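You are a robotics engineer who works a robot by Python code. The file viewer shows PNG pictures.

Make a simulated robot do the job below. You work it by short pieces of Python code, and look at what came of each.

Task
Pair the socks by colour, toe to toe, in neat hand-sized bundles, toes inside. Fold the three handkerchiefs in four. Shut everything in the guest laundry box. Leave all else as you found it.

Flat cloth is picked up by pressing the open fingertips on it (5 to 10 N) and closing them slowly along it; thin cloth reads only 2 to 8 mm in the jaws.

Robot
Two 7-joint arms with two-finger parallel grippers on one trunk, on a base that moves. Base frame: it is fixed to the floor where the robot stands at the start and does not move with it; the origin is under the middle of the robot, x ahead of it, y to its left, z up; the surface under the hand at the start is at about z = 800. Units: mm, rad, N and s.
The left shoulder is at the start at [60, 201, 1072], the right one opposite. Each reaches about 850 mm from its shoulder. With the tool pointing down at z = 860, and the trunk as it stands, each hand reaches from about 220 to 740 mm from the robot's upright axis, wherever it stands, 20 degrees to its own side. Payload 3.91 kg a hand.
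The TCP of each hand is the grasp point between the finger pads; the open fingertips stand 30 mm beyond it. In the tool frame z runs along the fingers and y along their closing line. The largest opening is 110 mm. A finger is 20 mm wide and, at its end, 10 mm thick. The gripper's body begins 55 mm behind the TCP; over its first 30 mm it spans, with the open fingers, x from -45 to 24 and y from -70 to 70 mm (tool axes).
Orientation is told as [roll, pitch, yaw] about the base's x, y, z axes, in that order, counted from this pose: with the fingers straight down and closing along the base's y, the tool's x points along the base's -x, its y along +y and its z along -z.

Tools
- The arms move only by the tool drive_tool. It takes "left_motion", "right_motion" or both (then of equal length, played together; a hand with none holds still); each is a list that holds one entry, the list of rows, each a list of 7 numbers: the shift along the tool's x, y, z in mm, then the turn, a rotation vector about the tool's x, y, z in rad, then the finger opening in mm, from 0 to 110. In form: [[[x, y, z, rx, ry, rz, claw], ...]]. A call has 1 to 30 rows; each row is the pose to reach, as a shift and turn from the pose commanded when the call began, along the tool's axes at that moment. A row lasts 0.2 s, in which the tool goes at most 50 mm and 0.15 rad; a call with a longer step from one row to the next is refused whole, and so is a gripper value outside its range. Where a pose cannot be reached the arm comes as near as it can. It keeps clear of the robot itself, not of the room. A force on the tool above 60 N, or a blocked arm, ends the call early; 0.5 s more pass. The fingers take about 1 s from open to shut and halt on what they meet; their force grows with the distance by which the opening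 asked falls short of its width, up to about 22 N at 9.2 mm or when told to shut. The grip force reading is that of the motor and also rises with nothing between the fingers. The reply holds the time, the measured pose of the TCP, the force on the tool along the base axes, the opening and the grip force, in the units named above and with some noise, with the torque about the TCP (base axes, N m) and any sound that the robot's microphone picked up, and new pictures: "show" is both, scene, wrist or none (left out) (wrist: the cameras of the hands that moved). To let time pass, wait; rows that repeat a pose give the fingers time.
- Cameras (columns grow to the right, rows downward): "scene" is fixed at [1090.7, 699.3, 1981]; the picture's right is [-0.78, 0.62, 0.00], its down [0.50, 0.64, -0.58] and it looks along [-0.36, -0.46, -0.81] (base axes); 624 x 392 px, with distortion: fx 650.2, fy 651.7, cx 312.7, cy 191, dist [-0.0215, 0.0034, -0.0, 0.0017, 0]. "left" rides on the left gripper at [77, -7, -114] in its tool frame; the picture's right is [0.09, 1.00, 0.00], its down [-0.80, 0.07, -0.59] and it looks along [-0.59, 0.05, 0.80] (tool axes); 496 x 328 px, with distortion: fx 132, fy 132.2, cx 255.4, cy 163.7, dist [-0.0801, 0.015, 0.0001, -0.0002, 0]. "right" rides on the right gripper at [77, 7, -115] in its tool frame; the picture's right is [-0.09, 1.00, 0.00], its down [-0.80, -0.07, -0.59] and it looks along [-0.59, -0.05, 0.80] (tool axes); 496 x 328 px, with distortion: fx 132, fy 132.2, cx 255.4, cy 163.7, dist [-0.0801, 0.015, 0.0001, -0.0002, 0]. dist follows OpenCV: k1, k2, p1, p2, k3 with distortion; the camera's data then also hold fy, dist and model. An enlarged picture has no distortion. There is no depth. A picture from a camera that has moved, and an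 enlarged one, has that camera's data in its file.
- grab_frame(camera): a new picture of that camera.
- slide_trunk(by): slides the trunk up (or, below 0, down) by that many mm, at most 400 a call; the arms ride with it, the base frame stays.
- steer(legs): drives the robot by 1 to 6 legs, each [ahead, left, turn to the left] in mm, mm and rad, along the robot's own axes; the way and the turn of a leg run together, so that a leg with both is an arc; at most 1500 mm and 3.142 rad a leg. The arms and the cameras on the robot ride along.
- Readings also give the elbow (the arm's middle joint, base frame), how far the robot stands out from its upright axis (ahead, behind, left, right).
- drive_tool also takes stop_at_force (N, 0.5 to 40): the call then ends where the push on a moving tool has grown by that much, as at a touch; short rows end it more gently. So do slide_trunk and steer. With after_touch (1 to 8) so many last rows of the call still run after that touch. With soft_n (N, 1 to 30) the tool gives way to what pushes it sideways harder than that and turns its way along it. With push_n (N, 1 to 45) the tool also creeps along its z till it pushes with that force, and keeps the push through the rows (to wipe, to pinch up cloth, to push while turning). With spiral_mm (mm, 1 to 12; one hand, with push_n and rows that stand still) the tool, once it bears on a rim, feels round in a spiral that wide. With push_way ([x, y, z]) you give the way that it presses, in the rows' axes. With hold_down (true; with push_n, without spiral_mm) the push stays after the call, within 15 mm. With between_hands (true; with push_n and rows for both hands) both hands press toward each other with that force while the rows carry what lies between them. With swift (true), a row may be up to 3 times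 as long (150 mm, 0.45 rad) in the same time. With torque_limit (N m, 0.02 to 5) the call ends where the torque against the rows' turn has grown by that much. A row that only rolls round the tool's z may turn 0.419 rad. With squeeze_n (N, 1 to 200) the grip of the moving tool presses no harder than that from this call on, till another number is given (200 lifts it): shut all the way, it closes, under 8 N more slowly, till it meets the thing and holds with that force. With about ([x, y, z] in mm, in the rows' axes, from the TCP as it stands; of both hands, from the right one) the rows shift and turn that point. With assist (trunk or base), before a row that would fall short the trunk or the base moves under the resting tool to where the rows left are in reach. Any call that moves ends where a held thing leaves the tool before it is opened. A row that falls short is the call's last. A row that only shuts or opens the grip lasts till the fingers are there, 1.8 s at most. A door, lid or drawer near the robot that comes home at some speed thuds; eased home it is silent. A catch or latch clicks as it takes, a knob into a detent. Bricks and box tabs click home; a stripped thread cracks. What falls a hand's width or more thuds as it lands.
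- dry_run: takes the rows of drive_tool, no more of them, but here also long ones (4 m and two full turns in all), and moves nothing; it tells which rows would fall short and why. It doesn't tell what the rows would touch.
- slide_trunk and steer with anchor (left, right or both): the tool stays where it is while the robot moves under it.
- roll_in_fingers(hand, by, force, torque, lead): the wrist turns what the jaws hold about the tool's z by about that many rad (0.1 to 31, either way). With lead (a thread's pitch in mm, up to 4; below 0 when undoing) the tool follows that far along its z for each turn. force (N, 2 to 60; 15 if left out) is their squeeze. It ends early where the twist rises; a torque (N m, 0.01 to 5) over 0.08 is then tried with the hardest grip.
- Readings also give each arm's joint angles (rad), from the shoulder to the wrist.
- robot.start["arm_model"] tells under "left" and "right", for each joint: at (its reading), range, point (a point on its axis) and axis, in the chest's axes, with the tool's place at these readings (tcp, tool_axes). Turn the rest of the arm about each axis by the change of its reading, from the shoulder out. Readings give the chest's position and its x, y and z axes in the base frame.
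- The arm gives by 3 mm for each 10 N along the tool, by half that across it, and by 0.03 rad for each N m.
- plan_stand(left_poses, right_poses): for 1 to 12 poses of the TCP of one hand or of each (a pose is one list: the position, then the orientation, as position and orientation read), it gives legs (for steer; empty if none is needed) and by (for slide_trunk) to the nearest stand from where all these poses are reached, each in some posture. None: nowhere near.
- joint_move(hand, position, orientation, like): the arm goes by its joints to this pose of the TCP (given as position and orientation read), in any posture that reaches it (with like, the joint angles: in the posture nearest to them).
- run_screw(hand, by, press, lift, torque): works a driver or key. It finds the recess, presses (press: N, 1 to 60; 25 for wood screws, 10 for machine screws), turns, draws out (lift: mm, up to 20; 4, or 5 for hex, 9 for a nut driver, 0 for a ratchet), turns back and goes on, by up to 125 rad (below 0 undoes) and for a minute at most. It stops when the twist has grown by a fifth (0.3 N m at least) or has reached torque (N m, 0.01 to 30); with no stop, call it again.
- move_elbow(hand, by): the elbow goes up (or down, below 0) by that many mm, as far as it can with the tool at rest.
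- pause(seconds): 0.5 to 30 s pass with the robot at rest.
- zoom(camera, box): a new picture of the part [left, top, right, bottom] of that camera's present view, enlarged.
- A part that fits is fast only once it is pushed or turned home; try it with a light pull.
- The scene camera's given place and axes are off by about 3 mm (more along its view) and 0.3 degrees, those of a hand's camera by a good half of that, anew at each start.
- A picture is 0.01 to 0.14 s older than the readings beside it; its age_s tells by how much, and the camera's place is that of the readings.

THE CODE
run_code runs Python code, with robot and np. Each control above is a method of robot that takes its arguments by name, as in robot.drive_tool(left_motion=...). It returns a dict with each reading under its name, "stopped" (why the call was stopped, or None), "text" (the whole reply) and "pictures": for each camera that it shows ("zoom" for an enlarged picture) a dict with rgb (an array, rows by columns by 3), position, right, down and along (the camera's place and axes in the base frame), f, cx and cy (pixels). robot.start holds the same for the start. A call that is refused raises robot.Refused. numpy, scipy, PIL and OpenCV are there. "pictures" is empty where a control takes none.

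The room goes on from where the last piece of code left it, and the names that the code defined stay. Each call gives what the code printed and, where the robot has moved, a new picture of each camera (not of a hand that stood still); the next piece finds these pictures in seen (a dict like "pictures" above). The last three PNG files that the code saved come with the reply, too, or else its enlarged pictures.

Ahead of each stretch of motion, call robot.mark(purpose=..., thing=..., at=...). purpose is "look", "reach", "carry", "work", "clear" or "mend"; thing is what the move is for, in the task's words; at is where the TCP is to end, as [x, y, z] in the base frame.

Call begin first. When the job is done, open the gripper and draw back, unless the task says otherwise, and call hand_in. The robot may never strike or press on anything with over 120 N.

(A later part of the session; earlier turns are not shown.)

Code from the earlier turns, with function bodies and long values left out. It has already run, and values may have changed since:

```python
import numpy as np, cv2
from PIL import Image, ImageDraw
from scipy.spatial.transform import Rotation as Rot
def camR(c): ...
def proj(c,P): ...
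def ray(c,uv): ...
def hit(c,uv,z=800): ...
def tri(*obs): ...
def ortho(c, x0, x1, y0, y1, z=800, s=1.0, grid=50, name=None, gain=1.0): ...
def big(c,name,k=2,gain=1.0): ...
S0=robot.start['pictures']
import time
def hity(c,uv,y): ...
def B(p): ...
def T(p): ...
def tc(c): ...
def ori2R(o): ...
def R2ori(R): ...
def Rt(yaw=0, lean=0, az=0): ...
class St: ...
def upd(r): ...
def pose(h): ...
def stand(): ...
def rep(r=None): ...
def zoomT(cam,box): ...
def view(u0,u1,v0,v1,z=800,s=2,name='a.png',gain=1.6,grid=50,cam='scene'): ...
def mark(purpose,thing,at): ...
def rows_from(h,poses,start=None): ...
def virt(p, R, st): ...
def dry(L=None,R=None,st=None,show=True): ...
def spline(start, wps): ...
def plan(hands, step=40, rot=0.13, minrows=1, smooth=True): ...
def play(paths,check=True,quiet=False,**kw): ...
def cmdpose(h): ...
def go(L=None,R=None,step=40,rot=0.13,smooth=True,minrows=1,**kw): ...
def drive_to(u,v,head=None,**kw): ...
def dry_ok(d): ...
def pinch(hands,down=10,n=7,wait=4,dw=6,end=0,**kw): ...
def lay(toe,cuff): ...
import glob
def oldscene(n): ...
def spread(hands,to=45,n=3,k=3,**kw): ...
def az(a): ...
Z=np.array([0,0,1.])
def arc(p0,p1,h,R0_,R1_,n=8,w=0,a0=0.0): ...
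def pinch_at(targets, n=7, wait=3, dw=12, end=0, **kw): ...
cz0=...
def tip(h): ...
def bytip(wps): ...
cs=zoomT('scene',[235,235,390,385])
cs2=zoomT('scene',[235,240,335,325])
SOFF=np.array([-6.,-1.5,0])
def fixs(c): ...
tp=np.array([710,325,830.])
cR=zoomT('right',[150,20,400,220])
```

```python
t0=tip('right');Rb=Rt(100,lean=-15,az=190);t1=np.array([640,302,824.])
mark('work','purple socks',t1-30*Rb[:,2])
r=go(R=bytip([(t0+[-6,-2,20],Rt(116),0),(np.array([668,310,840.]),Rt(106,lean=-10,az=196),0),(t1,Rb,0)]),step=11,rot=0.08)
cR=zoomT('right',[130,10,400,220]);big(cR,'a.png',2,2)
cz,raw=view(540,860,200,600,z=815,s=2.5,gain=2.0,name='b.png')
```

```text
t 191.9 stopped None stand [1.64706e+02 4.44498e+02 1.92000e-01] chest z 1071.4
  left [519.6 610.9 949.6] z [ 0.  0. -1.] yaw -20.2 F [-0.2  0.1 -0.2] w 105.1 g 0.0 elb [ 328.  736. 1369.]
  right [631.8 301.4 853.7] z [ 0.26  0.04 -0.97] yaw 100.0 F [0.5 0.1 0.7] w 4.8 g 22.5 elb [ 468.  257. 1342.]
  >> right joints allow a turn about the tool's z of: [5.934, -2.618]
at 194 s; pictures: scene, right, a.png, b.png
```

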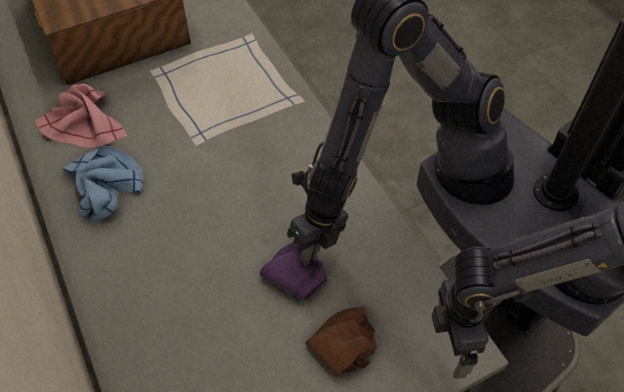

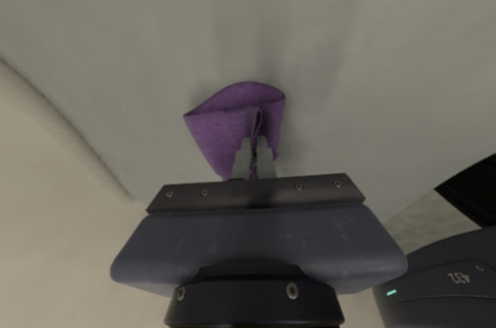

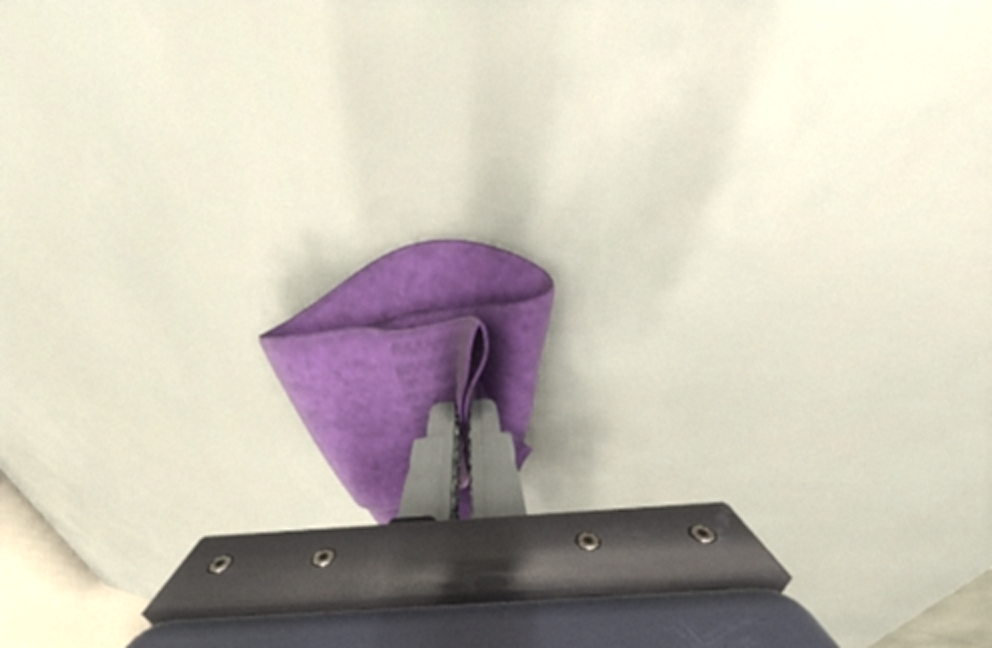

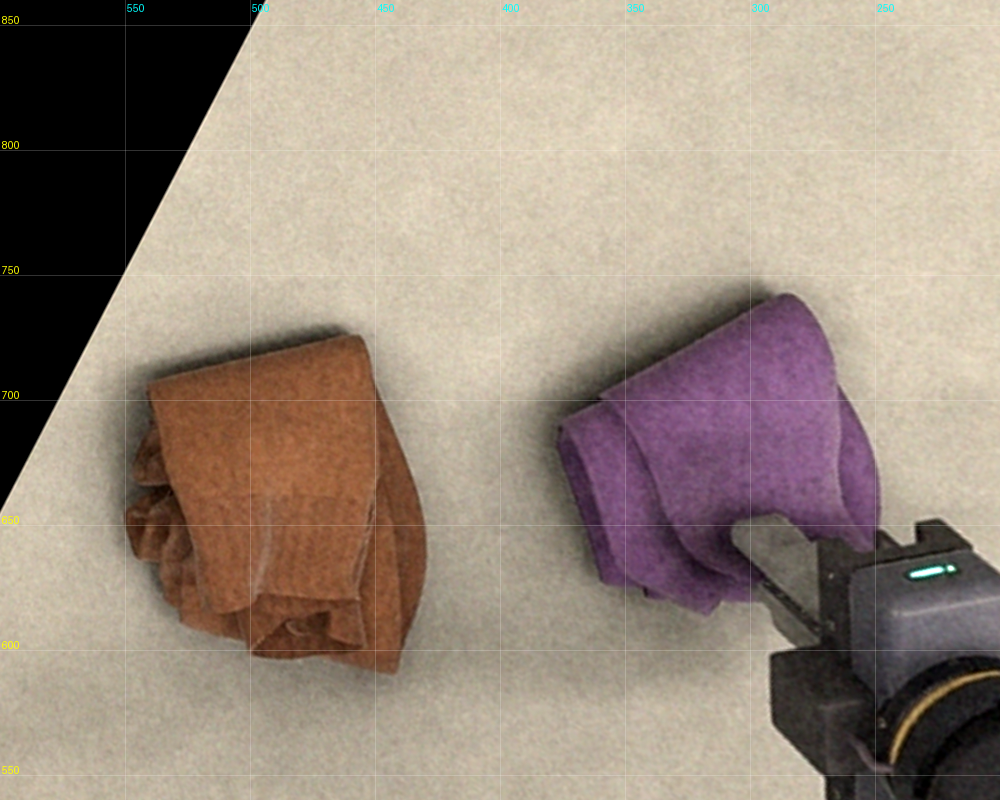

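```python
p0,Ra,_=pose('right');d=az(190)
mark('clear','purple socks',[520,270,950])
r=go(R=[(p0+3*d,Ra,16),(p0+8*d-2*Z,Ra,26),(p0+24*d-5*Z,Ra,28),(p0+36*d+40*Z,Ra,28),(np.array([520,270,950.]),Rt(100),24)],step=[1.5,3,12,22,40])
cz,raw=view(540,860,200,600,z=815,s=2.5,gain=2.0,name='b.png')
czw,raw=view(380,800,-470,-50,z=801,s=2.5,gain=1.3,name='a.png')
```

```text
t 197.4 stopped None stand [1.64706e+02 4.44498e+02 1.92000e-01] chest z 1071.4
  left [519.7 610.5 949.6] z [ 0.  0. -1.] yaw -20.2 F [-0.2 -0.   0.1] w 105.1 g 0.0 elb [ 328.  736. 1368.]
  right [519.3 268.8 949.6] z [-0.  0. -1.] yaw 100.1 F [-0.3  0.1  0.1] w 23.8 g 0.0 elb [ 337.  169. 1390.]
  >> right joints allow a turn about the tool's z of: [5.934, -1.745]
at 197 s; pictures: scene, right, b.png, a.png
```

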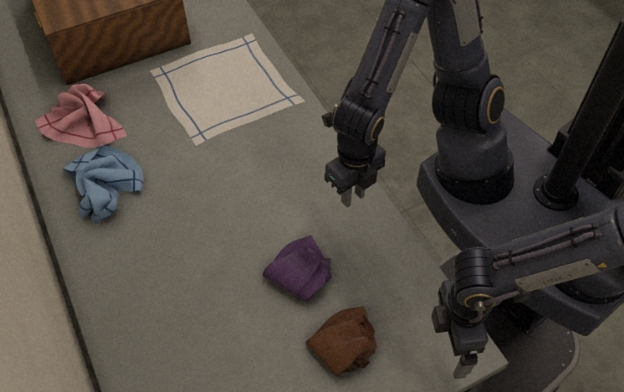

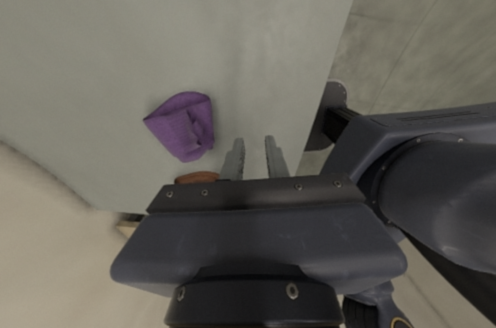

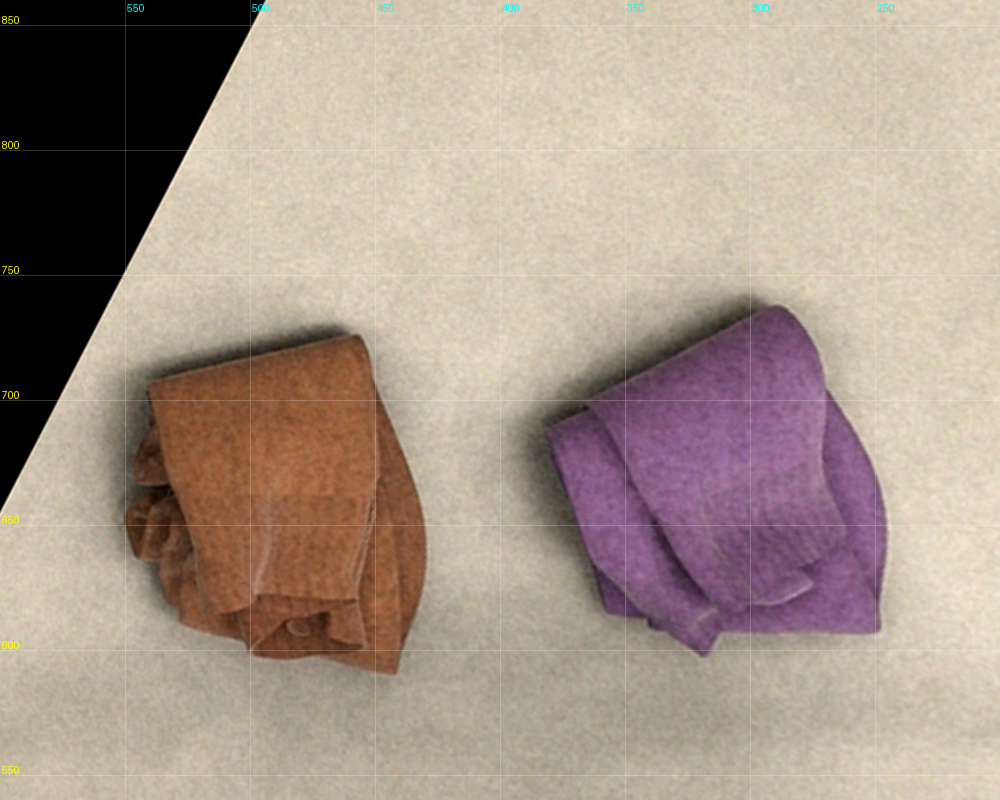

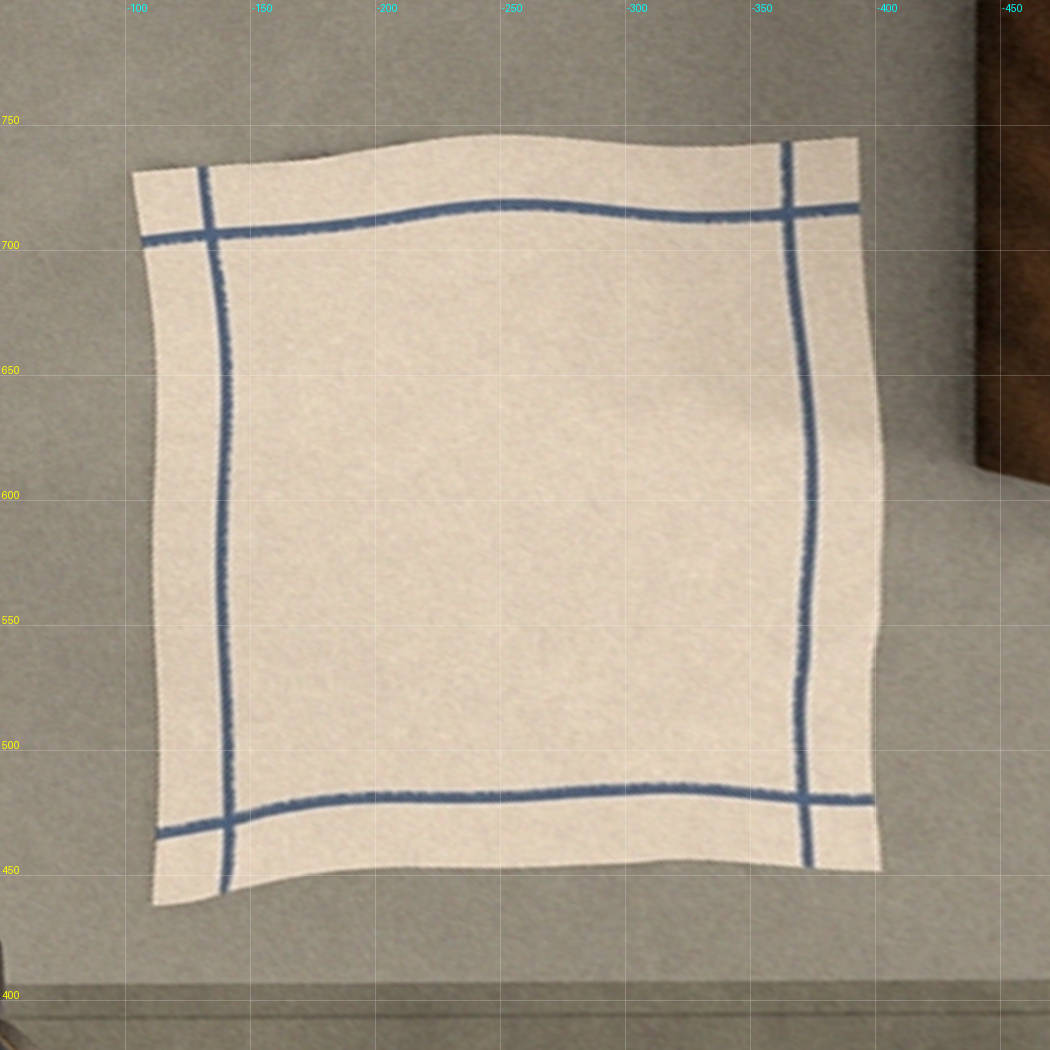

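```python
cb=zoomT('scene',[55,138,155,228]);big(cb,'a.png',2,1.7)
ortho(fixs(cb),840,1060,-230,30,z=810,s=4,name='b.png',gain=1.6,grid=20);
cc=zoomT('right',[270,20,496,260]);big(cc,'c.png',2,2.5)
for uv in [(835,510),(905,465),(800,480)]: print(hit(cz0,np.array(uv)/2,300).round())
```

```text
[-64. 102. 300.]
[-183.  108.  300.]
[-64.  43. 300.]
at 197 s; pictures: a.png, b.png, c.png
```

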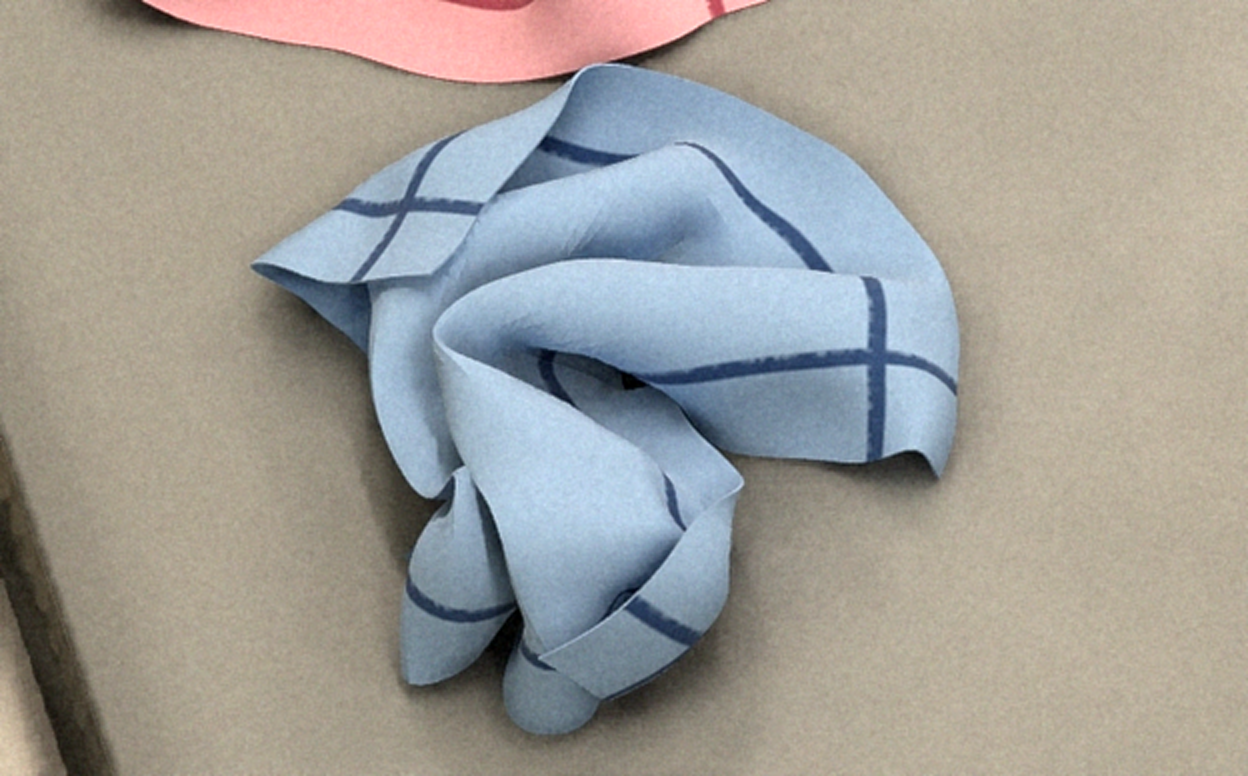

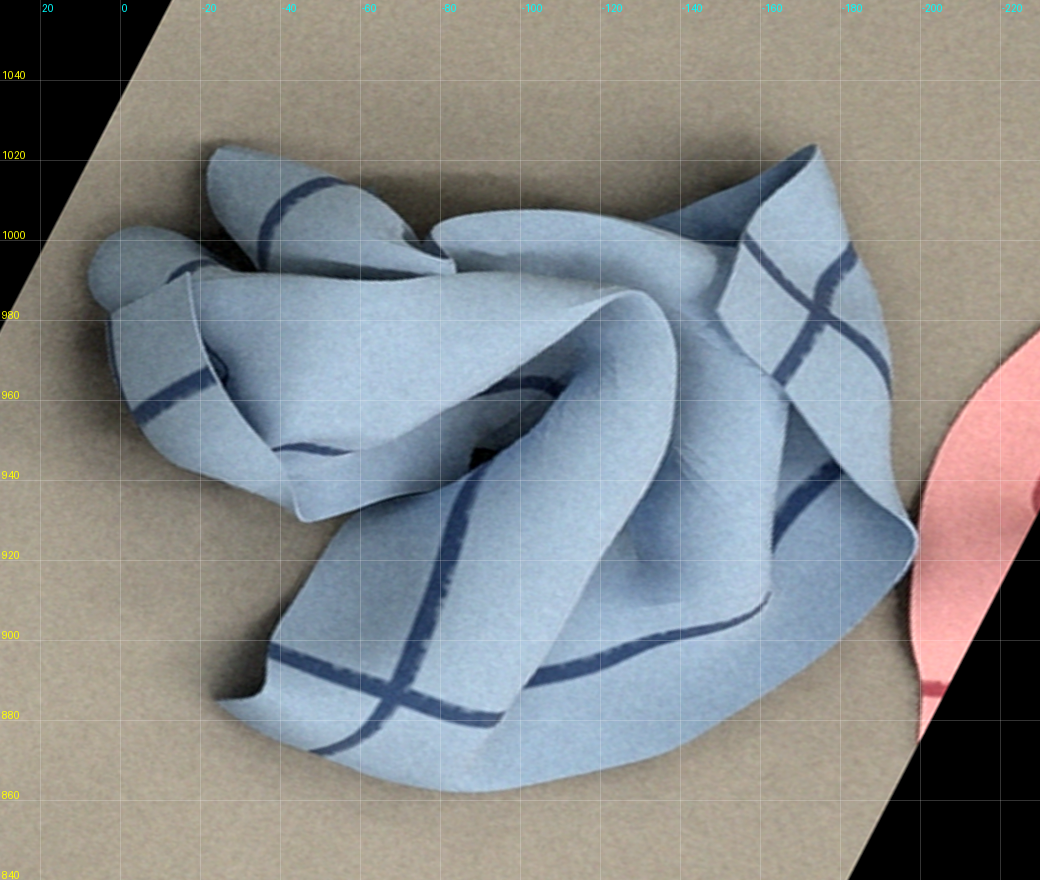

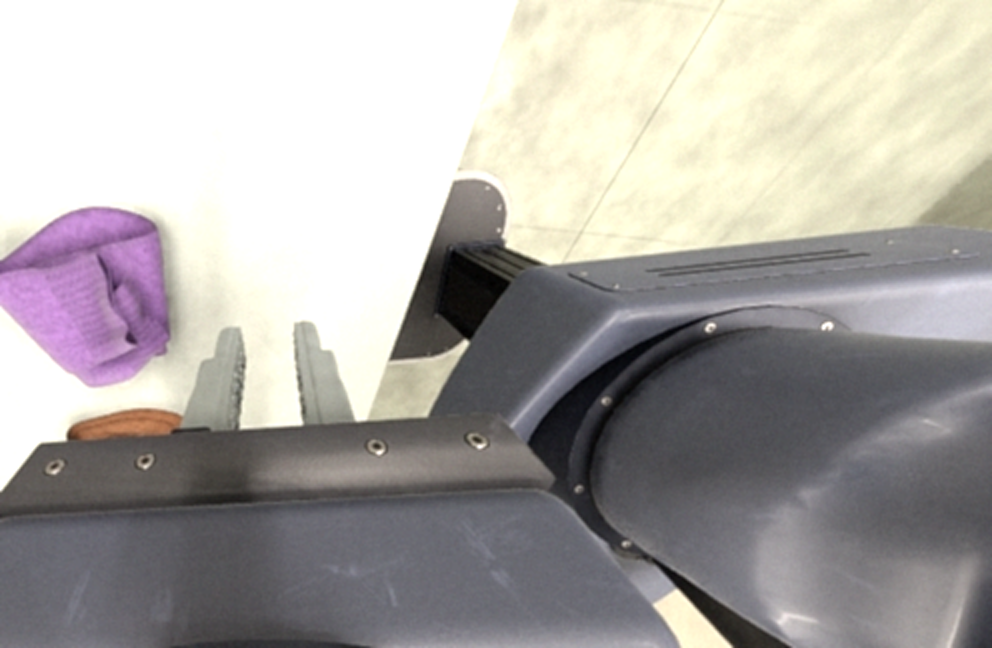

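```python
cRf=tc(seen['right']);cSf=fixs(tc(S0['scene']))
csc=fixs(zoomT('scene',[400,130,624,370]));big(csc,'a.png',2,3.0)
print(stand(),sorted(glob.glob('pics/*left.png'))[-14:])
```

```text
[1.64706412e+02 4.44497534e+02 1.92000000e-01] ['pics/128_left.png', 'pics/134_left.png', 'pics/139_left.png', 'pics/143_left.png', 'pics/147_left.png', 'pics/152_left.png', 'pics/158_left.png', 'pics/162_left.png', 'pics/165_left.png', 'pics/170_left.png', 'pics/176_left.png', 'pics/184_left.png', 'pics/189_left.png', 'pics/194_left.png']
at 197 s; pictures: a.png
```

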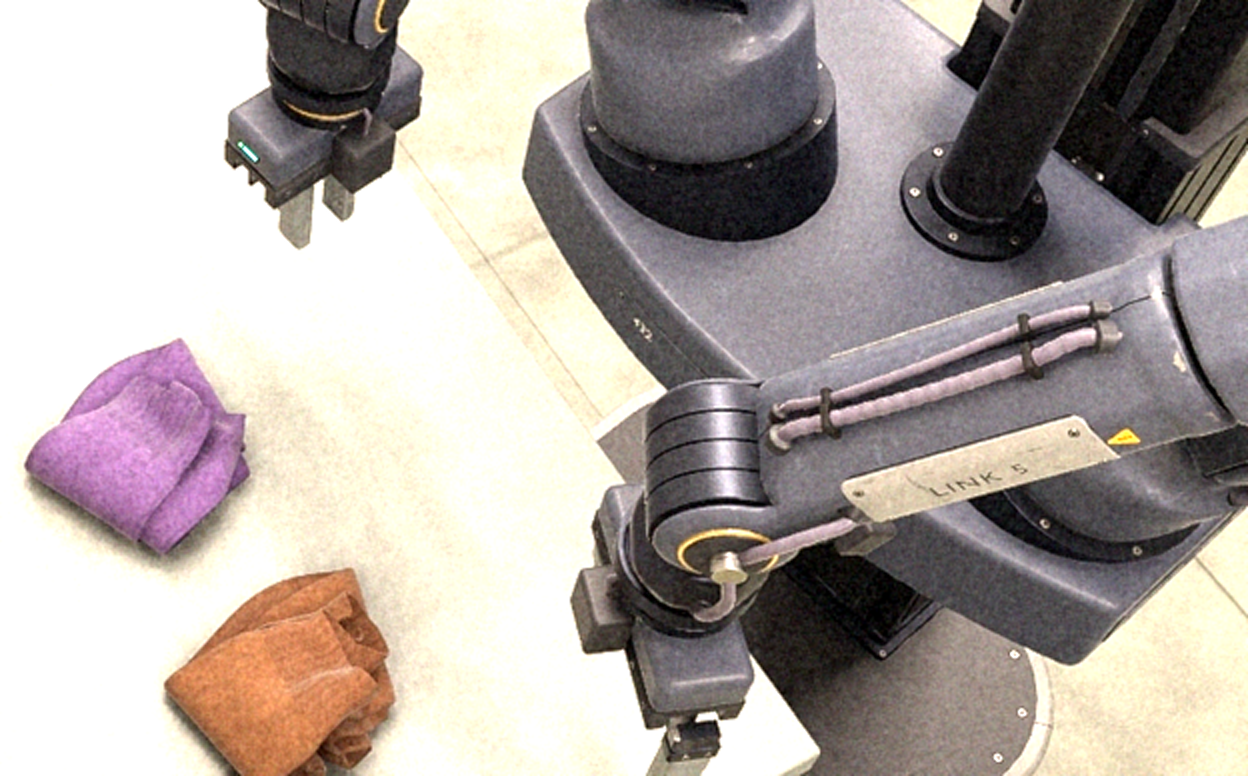

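```python
s=stand();Mh=Rot.from_euler('z',-s[2]).as_matrix()
for nm,a,b in [('bottom',(524,180),(1075,663)),('top',(540,105),(1110,608))]:
    for z in (800,820,840,860,880,900):
        print(nm,z,(Mh@(hit(csc,np.array(a)/2,z)-[s[0],s[1],0])).round(),(Mh@(hit(csc,np.array(b)/2,z)-[s[0],s[1],0])).round())
im=np.array(Image.open('pics/162_left.png').convert('RGB'));big({'rgb':im},'a.png',2,2.5)
```

```text
bottom 800 [ 117. -237.  800.] [108. 227. 800.]
bottom 820 [ 130. -228.  820.] [120. 228. 820.]
bottom 840 [ 142. -219.  840.] [133. 229. 840.]
bottom 860 [ 154. -210.  860.] [145. 230. 860.]
bottom 880 [ 166. -201.  880.] [157. 231. 880.]
bottom 900 [ 178. -192.  900.] [170. 232. 900.]
top 800 [  62. -278.  800.] [ 62. 218. 800.]
top 820 [  75. -268.  820.] [ 75. 219. 820.]
top 840 [  89. -259.  840.] [ 89. 220. 840.]
top 860 [ 102. -249.  860.] [102. 221. 860.]
top 880 [ 115. -239.  880.] [115. 223. 880.]
top 900 [ 128. -230.  900.] [128. 224. 900.]
at 197 s; pictures: a.png
```

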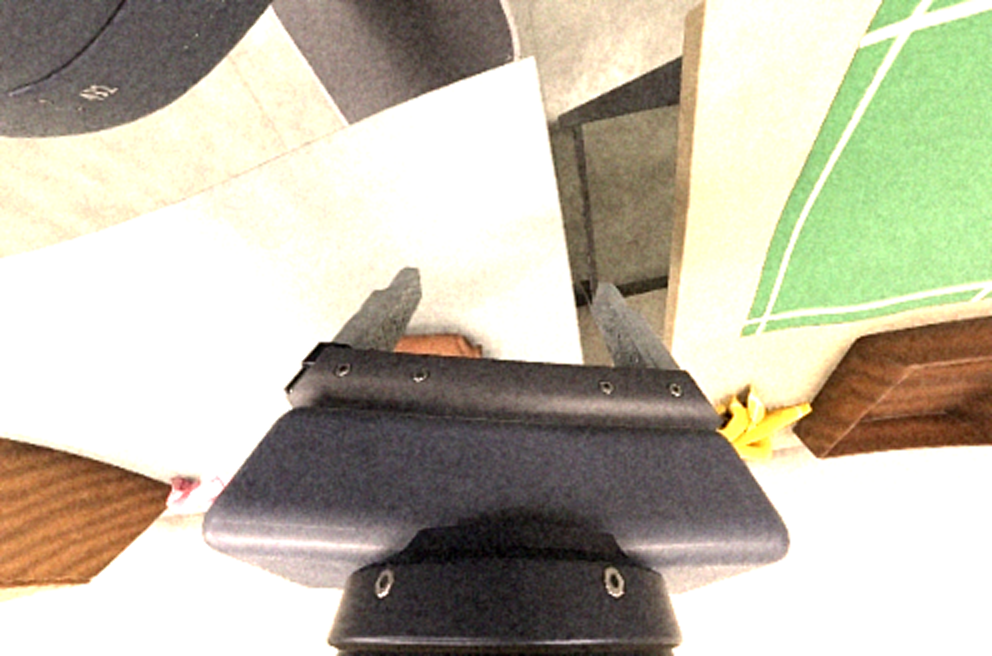

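```python
mark('reach','blue handkerchief',[885,-35,830])
r=upd(robot.slide_trunk(by=68));rep(r)
def Rs(yaw,su=0,sv=0):
    # su, sv (deg): finger tips swing toward +u, +v
    return Rot.from_euler('x',sv,degrees=True).as_matrix()@Rot.from_euler('y',-su,degrees=True).as_matrix()@Rt(yaw)
print(Rs(0,20,0)[:,2],Rs(0,0,20)[:,2])
def second_fold_keys(u0,v0,dirv,spl=(20,20),lean=25):
    out=[]
    for uu,su in ((u0+14,spl[0]),(u0+131,-spl[1])):
        ks=[(np.array([uu,v0+dirv*10,860.]),Rs(0,su,0),22),(np.array([uu,v0+dirv*10,800.]),Rs(0,su,0),22),(np.array([uu,v0+dirv*145,915.]),Rs(0,su,-dirv*lean/2),0),(np.array([uu,v0+dirv*275,808.]),Rs(0,su,-dirv*lean),0),(np.array([uu,v0+dirv*310,850.]),Rs(0,su,-dirv*lean),0)]
        out.append(bytip(ks))
    return out  # near, far
import itertools,re
t0=time.time()
res=[]
for head,du,dv in itertools.product((-0.8,-0.55,-0.3,0.3,0.55,0.8),(330,400),(-100,0,100,200,300,400)):
    near,far=second_fold_keys(700,0,1)
    L,R=(far,near) if head<0 else (near,far)
    d=dry(L=L,R=R,st=(700-du,dv,head),show=False)
    txt=d['text']
    res.append((head,du,dv,txt))
    short=' | '.join(re.sub(r'; (no clear|another).*','',l).replace(' hand would fall short','') for l in txt.split('\n'))
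    print(head,du,dv,short[:230])
print(time.time()-t0)
```

```text
th assist the robot looks for a place from which the rows are in reach
-0.55 330 200 right: row 4, 5 (row 4: the arm would meet the robot's body; short by 126.0 mm and 0.175 rad
-0.55 330 300 right: row 4, 5 (row 4: the arm would meet the robot's body; short by 95.0 mm and 0.14 rad
-0.55 330 400 left: row 1, 2 (row 1: joint 4 at its end (1 is at the shoulder); short by 5.0 mm and 0.017 rad | right: row 5 (row 5: the arm would meet the robot's body; short by 26.0 mm and 0.0 rad; the last pose is in reach with the trunk mov
-0.55 400 -100 left: row 4 (row 4: the arm would meet the other arm; short by 165.0 mm and 0.209 rad | right: row 1, 2, 3, 4, 5 (row 1: the arm would meet the robot's body; short by 53.0 mm and 0.105 rad
-0.55 400 0 right: row 3, 4, 5 (row 3: the arm would meet the robot's body; short by 131.0 mm and 0.175 rad
-0.55 400 100 right: row 4, 5 (row 4: the arm would meet the other arm; short by 44.0 mm and 0.052 rad
-0.55 400 200 right: row 4, 5 (row 4: the arm would meet the robot's body; short by 76.0 mm and 0.087 rad
-0.55 400 300 right: row 5 (row 5: the arm would meet the robot's body; short by 7.0 mm and 0.0 rad; the last pose is in reach with the trunk moved by -50.0 mm; with assist the robot looks for a place from which the rows are in reach)
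-0.55 400 400 left: row 1, 2, 3, 4 (row 1: joint 4 at its end (1 is at the shoulder); short by 48.0 mm and 0.157 rad
-0.3 330 -100 left: row 4 (row 4: the arm would meet the other arm; short by 77.0 mm and 0.087 rad | right: row 1, 2, 3, 4, 5 (row 1: the arm would meet the robot's body; short by 52.0 mm and 0.14 rad
-0.3 330 0 right: row 1, 2, 3, 4, 5 (row 1: the arm would meet the robot's body; short by 14.0 mm and 0.052 rad
-0.3 330 100 right: row 3, 4, 5 (row 3: the arm would meet the robot's body; short by 103.0 mm and 0.14 rad
-0.3 330 200 right: row 4, 5 (row 4: the arm would meet the robot's body; short by 117.0 mm and 0.157 rad; the last pose is in reach with the trunk moved by -50.0 mm; with assist the robot looks for a place from which the rows are in reach)
-0.3 330 300 right: row 4, 5 (row 4: the arm would meet the robot's body; short by 49.0 mm and 0.052 rad; the last pose is in reach with the trunk moved by -50.0 mm; with assist the robot looks for a place from which the rows are in reach)
-0.3 330 400 left: row 1, 2, 3 (row 1: joint 4 at its end (1 is at the shoulder); short by 60.0 mm and 0.14 rad
-0.3 400 -100 left: row 4, 5 (row 4: the arm would meet the other arm; short by 23.0 mm and 0.035 rad | right: row 4, 5 (row 4: the arm would meet the other arm; short by 131.0 mm and 0.175 rad
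-0.3 400 0 right: row 4, 5 (row 4: the arm would meet the other arm; short by 42.0 mm and 0.052 rad
-0.3 400 100 left: row 4 (row 4: the arm would meet the other arm; short by 110.0 mm and 0.14 rad
-0.3 400 200 left: row 4 (row 4: the arm would meet the other arm; short by 67.0 mm and 0.087 rad
-0.3 400 300 left: row 1, 2, 4 (row 1: joint 4 at its end (1 is at the shoulder); short by 27.0 mm and 0.07 rad
-0.3 400 400 left: row 1, 2, 3 (row 1: joint 4 at its end (1 is at the shoulder); short by 101.0 mm and 0.227 rad
0.3 330 -100 right: row 4, 5 (row 4: joint 4 at its end (1 is at the shoulder); short by 145.0 mm and 0.209 rad
0.3 330 0 left: row 1, 2 (row 1: the arm would meet the robot's body; short by 3.0 mm and 0.0 rad | right: row 4, 5 (row 4: joint 4 at its end (1 is at the shoulder); short by 54.0 mm and 0.087 rad
0.3 330 100 left: row 1, 2, 3 (row 1: the arm would meet the robot's body; short by 29.0 mm and 0.035 rad
0.3 330 200 left: row 1 (row 1: the arm would meet the other arm; short by 53.0 mm and 0.052 rad
0.3 330 300 left: row 4, 5 (row 4: the arm would meet the robot's body; short by 121.0 mm and 0.14 rad
0.3 330 400 left: row 1, 2 (row 1: the arm would meet the other arm; short by 25.0 mm and 0.017 rad; the last pose is in reach with the trunk moved by -50.0 mm; with assist the robot looks for a place from which the rows are in reach) | right
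0.3 400 -100 right: row 3, 4, 5 (row 3: joint 4 at its end (1 is at the shoulder); short by 38.0 mm and 0.052 rad
0.3 400 0 right: row 4, 5 (row 4: joint 4 at its end (1 is at the shoulder); short by 116.0 mm and 0.157 rad
0.3 400 100 right: row 4, 5 (row 4: joint 4 at its end (1 is at the shoulder); short by 28.0 mm and 0.035 rad
0.3 400 200 every row is in reach
0.3 400 300 every row is in reach
0.3 400 400 left: row 1, 2, 3 (row 1: joint 4 at its end (1 is at the shoulder); short by 45.0 mm and 0.035 rad
0.55 330 -100 right: row 4, 5 (row 4: joint 4 at its end (1 is at the shoulder); short by 83.0 mm and 0.122 rad
0.55 330 0 left: row 1, 2, 3 (row 1: the arm would meet the robot's body; short by 24.0 mm and 0.017 rad | right: row 5 (row 5: joint 4 at its end (1 is at the shoulder); short by 41.0 mm and 0.0 rad
0.55 330 100 left: row 1, 2, 3 (row 1: the arm would meet the other arm; short by 65.0 mm and 0.07 rad
0.55 330 200 left: row 1, 2, 3, 4, 5 (row 1: the arm would meet the other arm; short by 171.0 mm and 0.122 rad
0.55 330 300 left: row 1, 2, 3, 4 (row 1: the arm would meet the other arm; short by 271.0 mm and 0.157 rad; the last pose is in reach with the trunk moved by -50.0 mm; with assist the robot looks for a place from which the rows are in reach)
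0.55 330 400 left: row 1, 2, 3, 4 (row 1: the arm would meet the other arm; short by 370.0 mm and 0.192 rad; the last pose is in reach with the trunk moved by -100.0 mm; with assist the robot looks for a place from which the rows are in reach)
0.55 400 -100 right: row 4, 5 (row 4: joint 4 at its end (1 is at the shoulder); short by 137.0 mm and 0.209 rad
0.55 400 0 right: row 4, 5 (row 4: joint 4 at its end (1 is at the shoulder); short by 47.0 mm and 0.07 rad
0.55 400 100 left: row 1, 2, 3 (row 1: the arm would meet the robot's body; short by 24.0 mm and 0.017 rad
0.55 400 200 left: row 3, 4 (row 3: the arm would meet the robot's body; short by 98.0 mm and 0.105 rad
0.55 400 300 every row is in reach
0.55 400 400 left: row 1, 2, 3, 4, 5 (row 1: the arm would meet the other arm; short by 127.0 mm and 0.07 rad; the last pose is in reach with the trunk moved by -450.0 mm; with assist the robot looks for a place from which the rows are in reac
0.8 330 -100 right: row 4, 5 (row 4: joint 4 at its end (1 is at the shoulder); short by 26.0 mm and 0.035 rad
0.8 330 0 left: row 1, 2, 3 (row 1: the arm would meet the robot's body; short by 55.0 mm and 0.052 rad
0.8 330 100 left: row 1, 2, 3 (row 1: the arm would meet the robot's body; short by 173.0 mm and 0.157 rad
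0.8 330 200 left: row 1, 2, 3, 4, 5 (row 1: the arm would meet the robot's body; short by 287.0 mm and 0.209 rad
0.8 330 300 left: row 1, 2, 3, 4, 5 (row 1: the arm would meet the robot's body; short by 395.0 mm and 0.262 rad; the last pose is in reach with the trunk moved by -50.0 mm; with assist the robot looks for a place from which the rows are in r
0.8 330 400 left: row 1, 2, 3, 4, 5 (row 1: the arm would meet the robot's body; short by 502.0 mm and 0.297 rad
0.8 400 -100 right: row 4, 5 (row 4: joint 4 at its end (1 is at the shoulder); short by 73.0 mm and 0.105 rad
0.8 400 0 left: row 1, 2, 3 (row 1: the arm would meet the robot's body; short by 15.0 mm and 0.017 rad | right: row 5 (row 5: joint 4 at its end (1 is at the shoulder); short by 19.0 mm and 0.0 rad
0.8 400 100 left: row 1, 3, 4 (row 1: the arm would meet the robot's body; short by 52.0 mm and 0.052 rad | right: row 4 (row 4: the arm would meet the other arm; short by 91.0 mm and 0.14 rad
0.8 400 200 left: row 1, 2, 3 (row 1: the arm would meet the other arm; short by 241.0 mm and 0.175 rad
0.8 400 300 left: row 1, 2, 3, 4, 5 (row 1: the arm would meet the robot's body; short by 368.0 mm and 0.227 rad; the last pose is in reach with the trunk moved by -450.0 mm; with assist the robot looks for a place from which the rows are in 
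0.8 400 400 left: row 1, 2, 3, 4, 5 (row 1: the arm would meet the robot's body; short by 481.0 mm and 0.279 rad
41.085431814193726
at 199 s; pictures: scene, right, left
```

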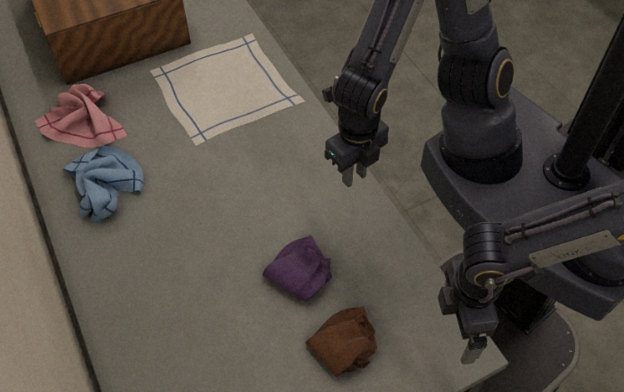

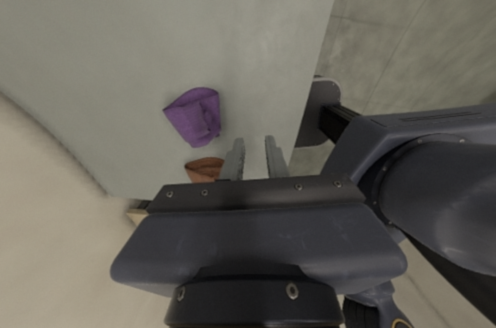

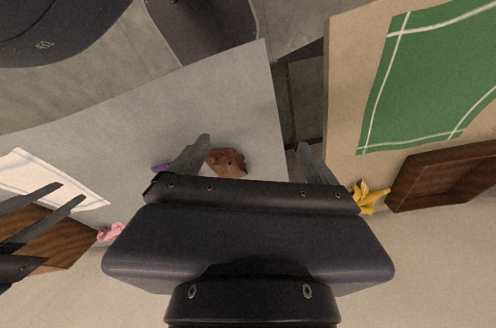

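```python
def drive_path(pts,**kw):
    s=stand();legs=[]
    for u,v,head in pts:
        da=head-s[2];d=np.array([u-s[0],v-s[1]]);a=s[2]+da/2
        d=np.array([[np.cos(a),np.sin(a)],[-np.sin(a),np.cos(a)]])@d
        if abs(da)>1e-3: d*=(da/2)/np.sin(da/2)
        legs.append([float(d[0]),float(d[1]),float(da)]);s=np.array([u,v,head])
    r=upd(robot.steer(legs=legs,**kw));rep(r);return r
Cp=np.array([884,-40,800.]);Dp=np.array([980,-160,835.])
st=(335,-90,0)
Lk=bytip([(Cp+[0,25,90],Rs(0,0,-12),30),(Cp+[0,0,45],Rs(0,0,-8),30),(Cp,Rs(0,0,-5),30)])
Rk_=bytip([(Dp+[0,-10,90],Rs(0,15,10),30),(Dp+[0,0,50],Rs(0,15,8),30),(Dp-20*Z,Rs(0,15,8),30)])
d=dry(L=Lk,R=Rk_,st=st)
if dry_ok(d):
    drive_path([(175,230,0.11),st])
```

```text
every row is in reach
t 202.7 stopped None stand [338.519 -91.178   0.   ] chest z 1139.8
  left [ 717.8    3.3 1017.4] z [-0.  0. -1.] yaw -31.6 F [-0.2  0.1 -0.2] w 105.1 g 0.0 elb [ 555.  164. 1436.]
  right [ 650.8 -331.9 1017.3] z [-0.    0.01 -1.  ] yaw 88.8 F [0.1 0.2 0.2] w 23.8 g 0.1 elb [ 453. -392. 1458.]
at 203 s; pictures: scene, right, left
```

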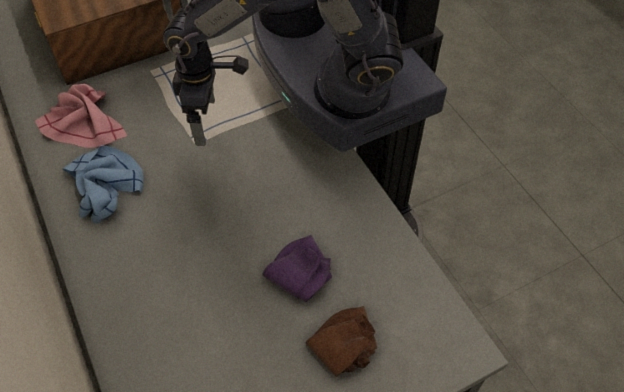

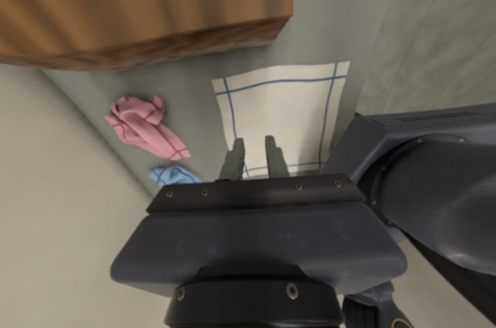

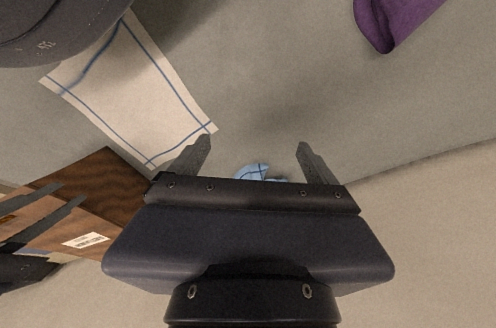

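```python
cr1=zoomT('right',[80,50,230,200]);big(cr1,'a.png',2,1.4)
cl1=zoomT('left',[0,120,170,300]);big(cl1,'b.png',2,1.5)
cr2=zoomT('right',[190,40,370,190]);ortho(cr2,380,800,-470,-50,z=801,s=2.5,gain=1.3,name='c.png');
crbox=tc(seen['right'])
```

```text
at 203 s; pictures: a.png, b.png, c.png
```

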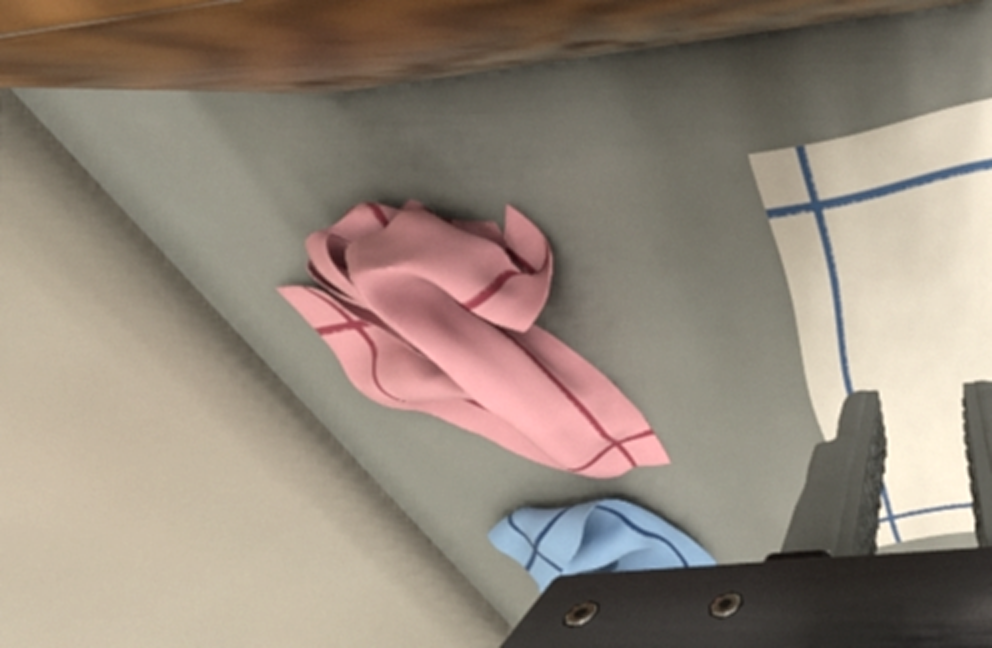

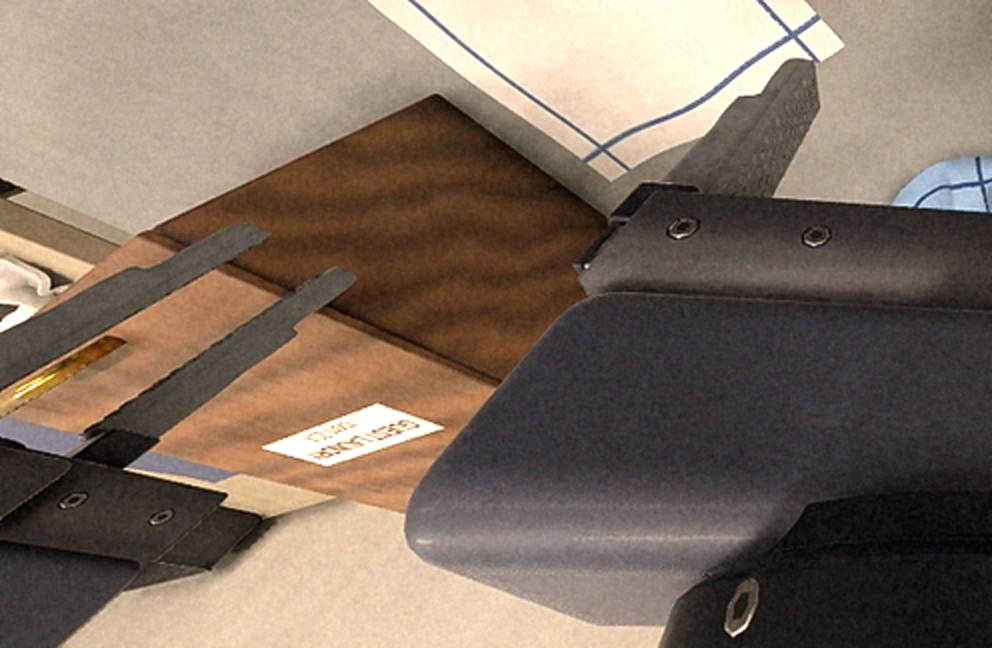

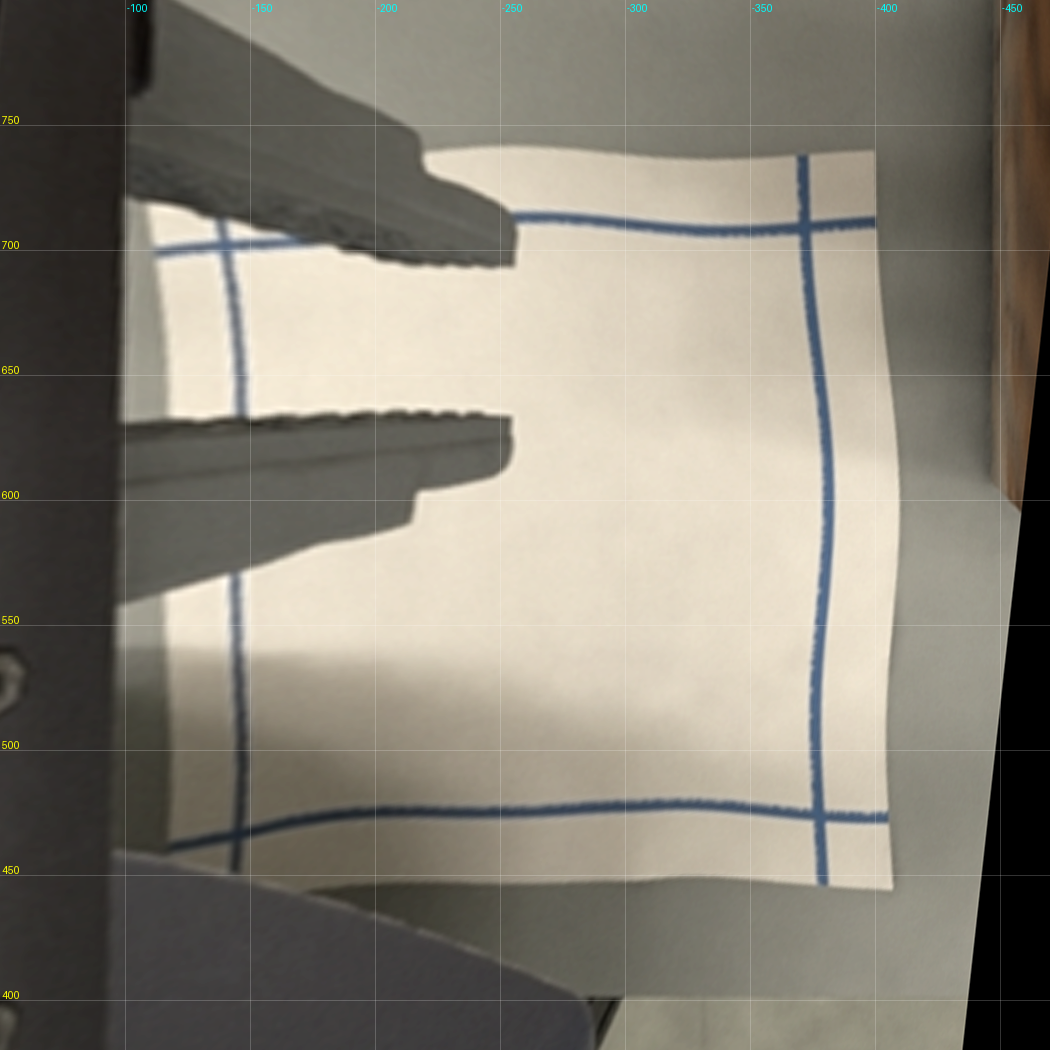

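```python
SOFF=np.array([-6.5,-3.,0])
print(tri((cr1,np.array([536,545])/2),(fixs(cb),np.array([408,206])/2)))
mark('reach','blue handkerchief',Cp+[0,0,75])
r=go(L=bytip([(Cp+[-20,25,110],Rs(0,0,-10),34),(Cp+[0,3,62],Rs(0,0,-6),30)]),R=bytip([(Dp+[-25,-25,100],Rs(8,15,8),30),(Dp+[0,-3,45],Rs(0,15,8),30)]),step=[40,22],rot=0.14)
cl1=zoomT('left',[150,60,330,200]);big(cl1,'a.png',2,1.5)
cr1=zoomT('right',[180,50,360,200]);big(cr1,'b.png',2,1.5)
```

```text
(array([ 981.81523112, -163.13563855,  825.90568601]), array([2.3, 2.3]))
t 206.0 stopped None stand [ 3.38637e+02 -9.12570e+01  2.00000e-03] chest z 1140.2
  left [883.5 -33.7 891.9] z [ 0.   -0.1  -0.99] yaw 0.2 F [ 0.  -0.2  0.2] w 31.0 g 0.1 elb [ 689.  102. 1316.]
  right [ 972.  -166.5  909.2] z [ 0.26  0.13 -0.96] yaw 0.1 F [0. 0. 0.] w 29.8 g 0.0 elb [ 683. -228. 1312.]
  >> left joints allow a turn about the tool's z of: [3.84, -3.316] | right joints allow a turn about the tool's z of: [3.491, -3.84]
at 206 s; pictures: scene, right, left, a.png, b.png
```

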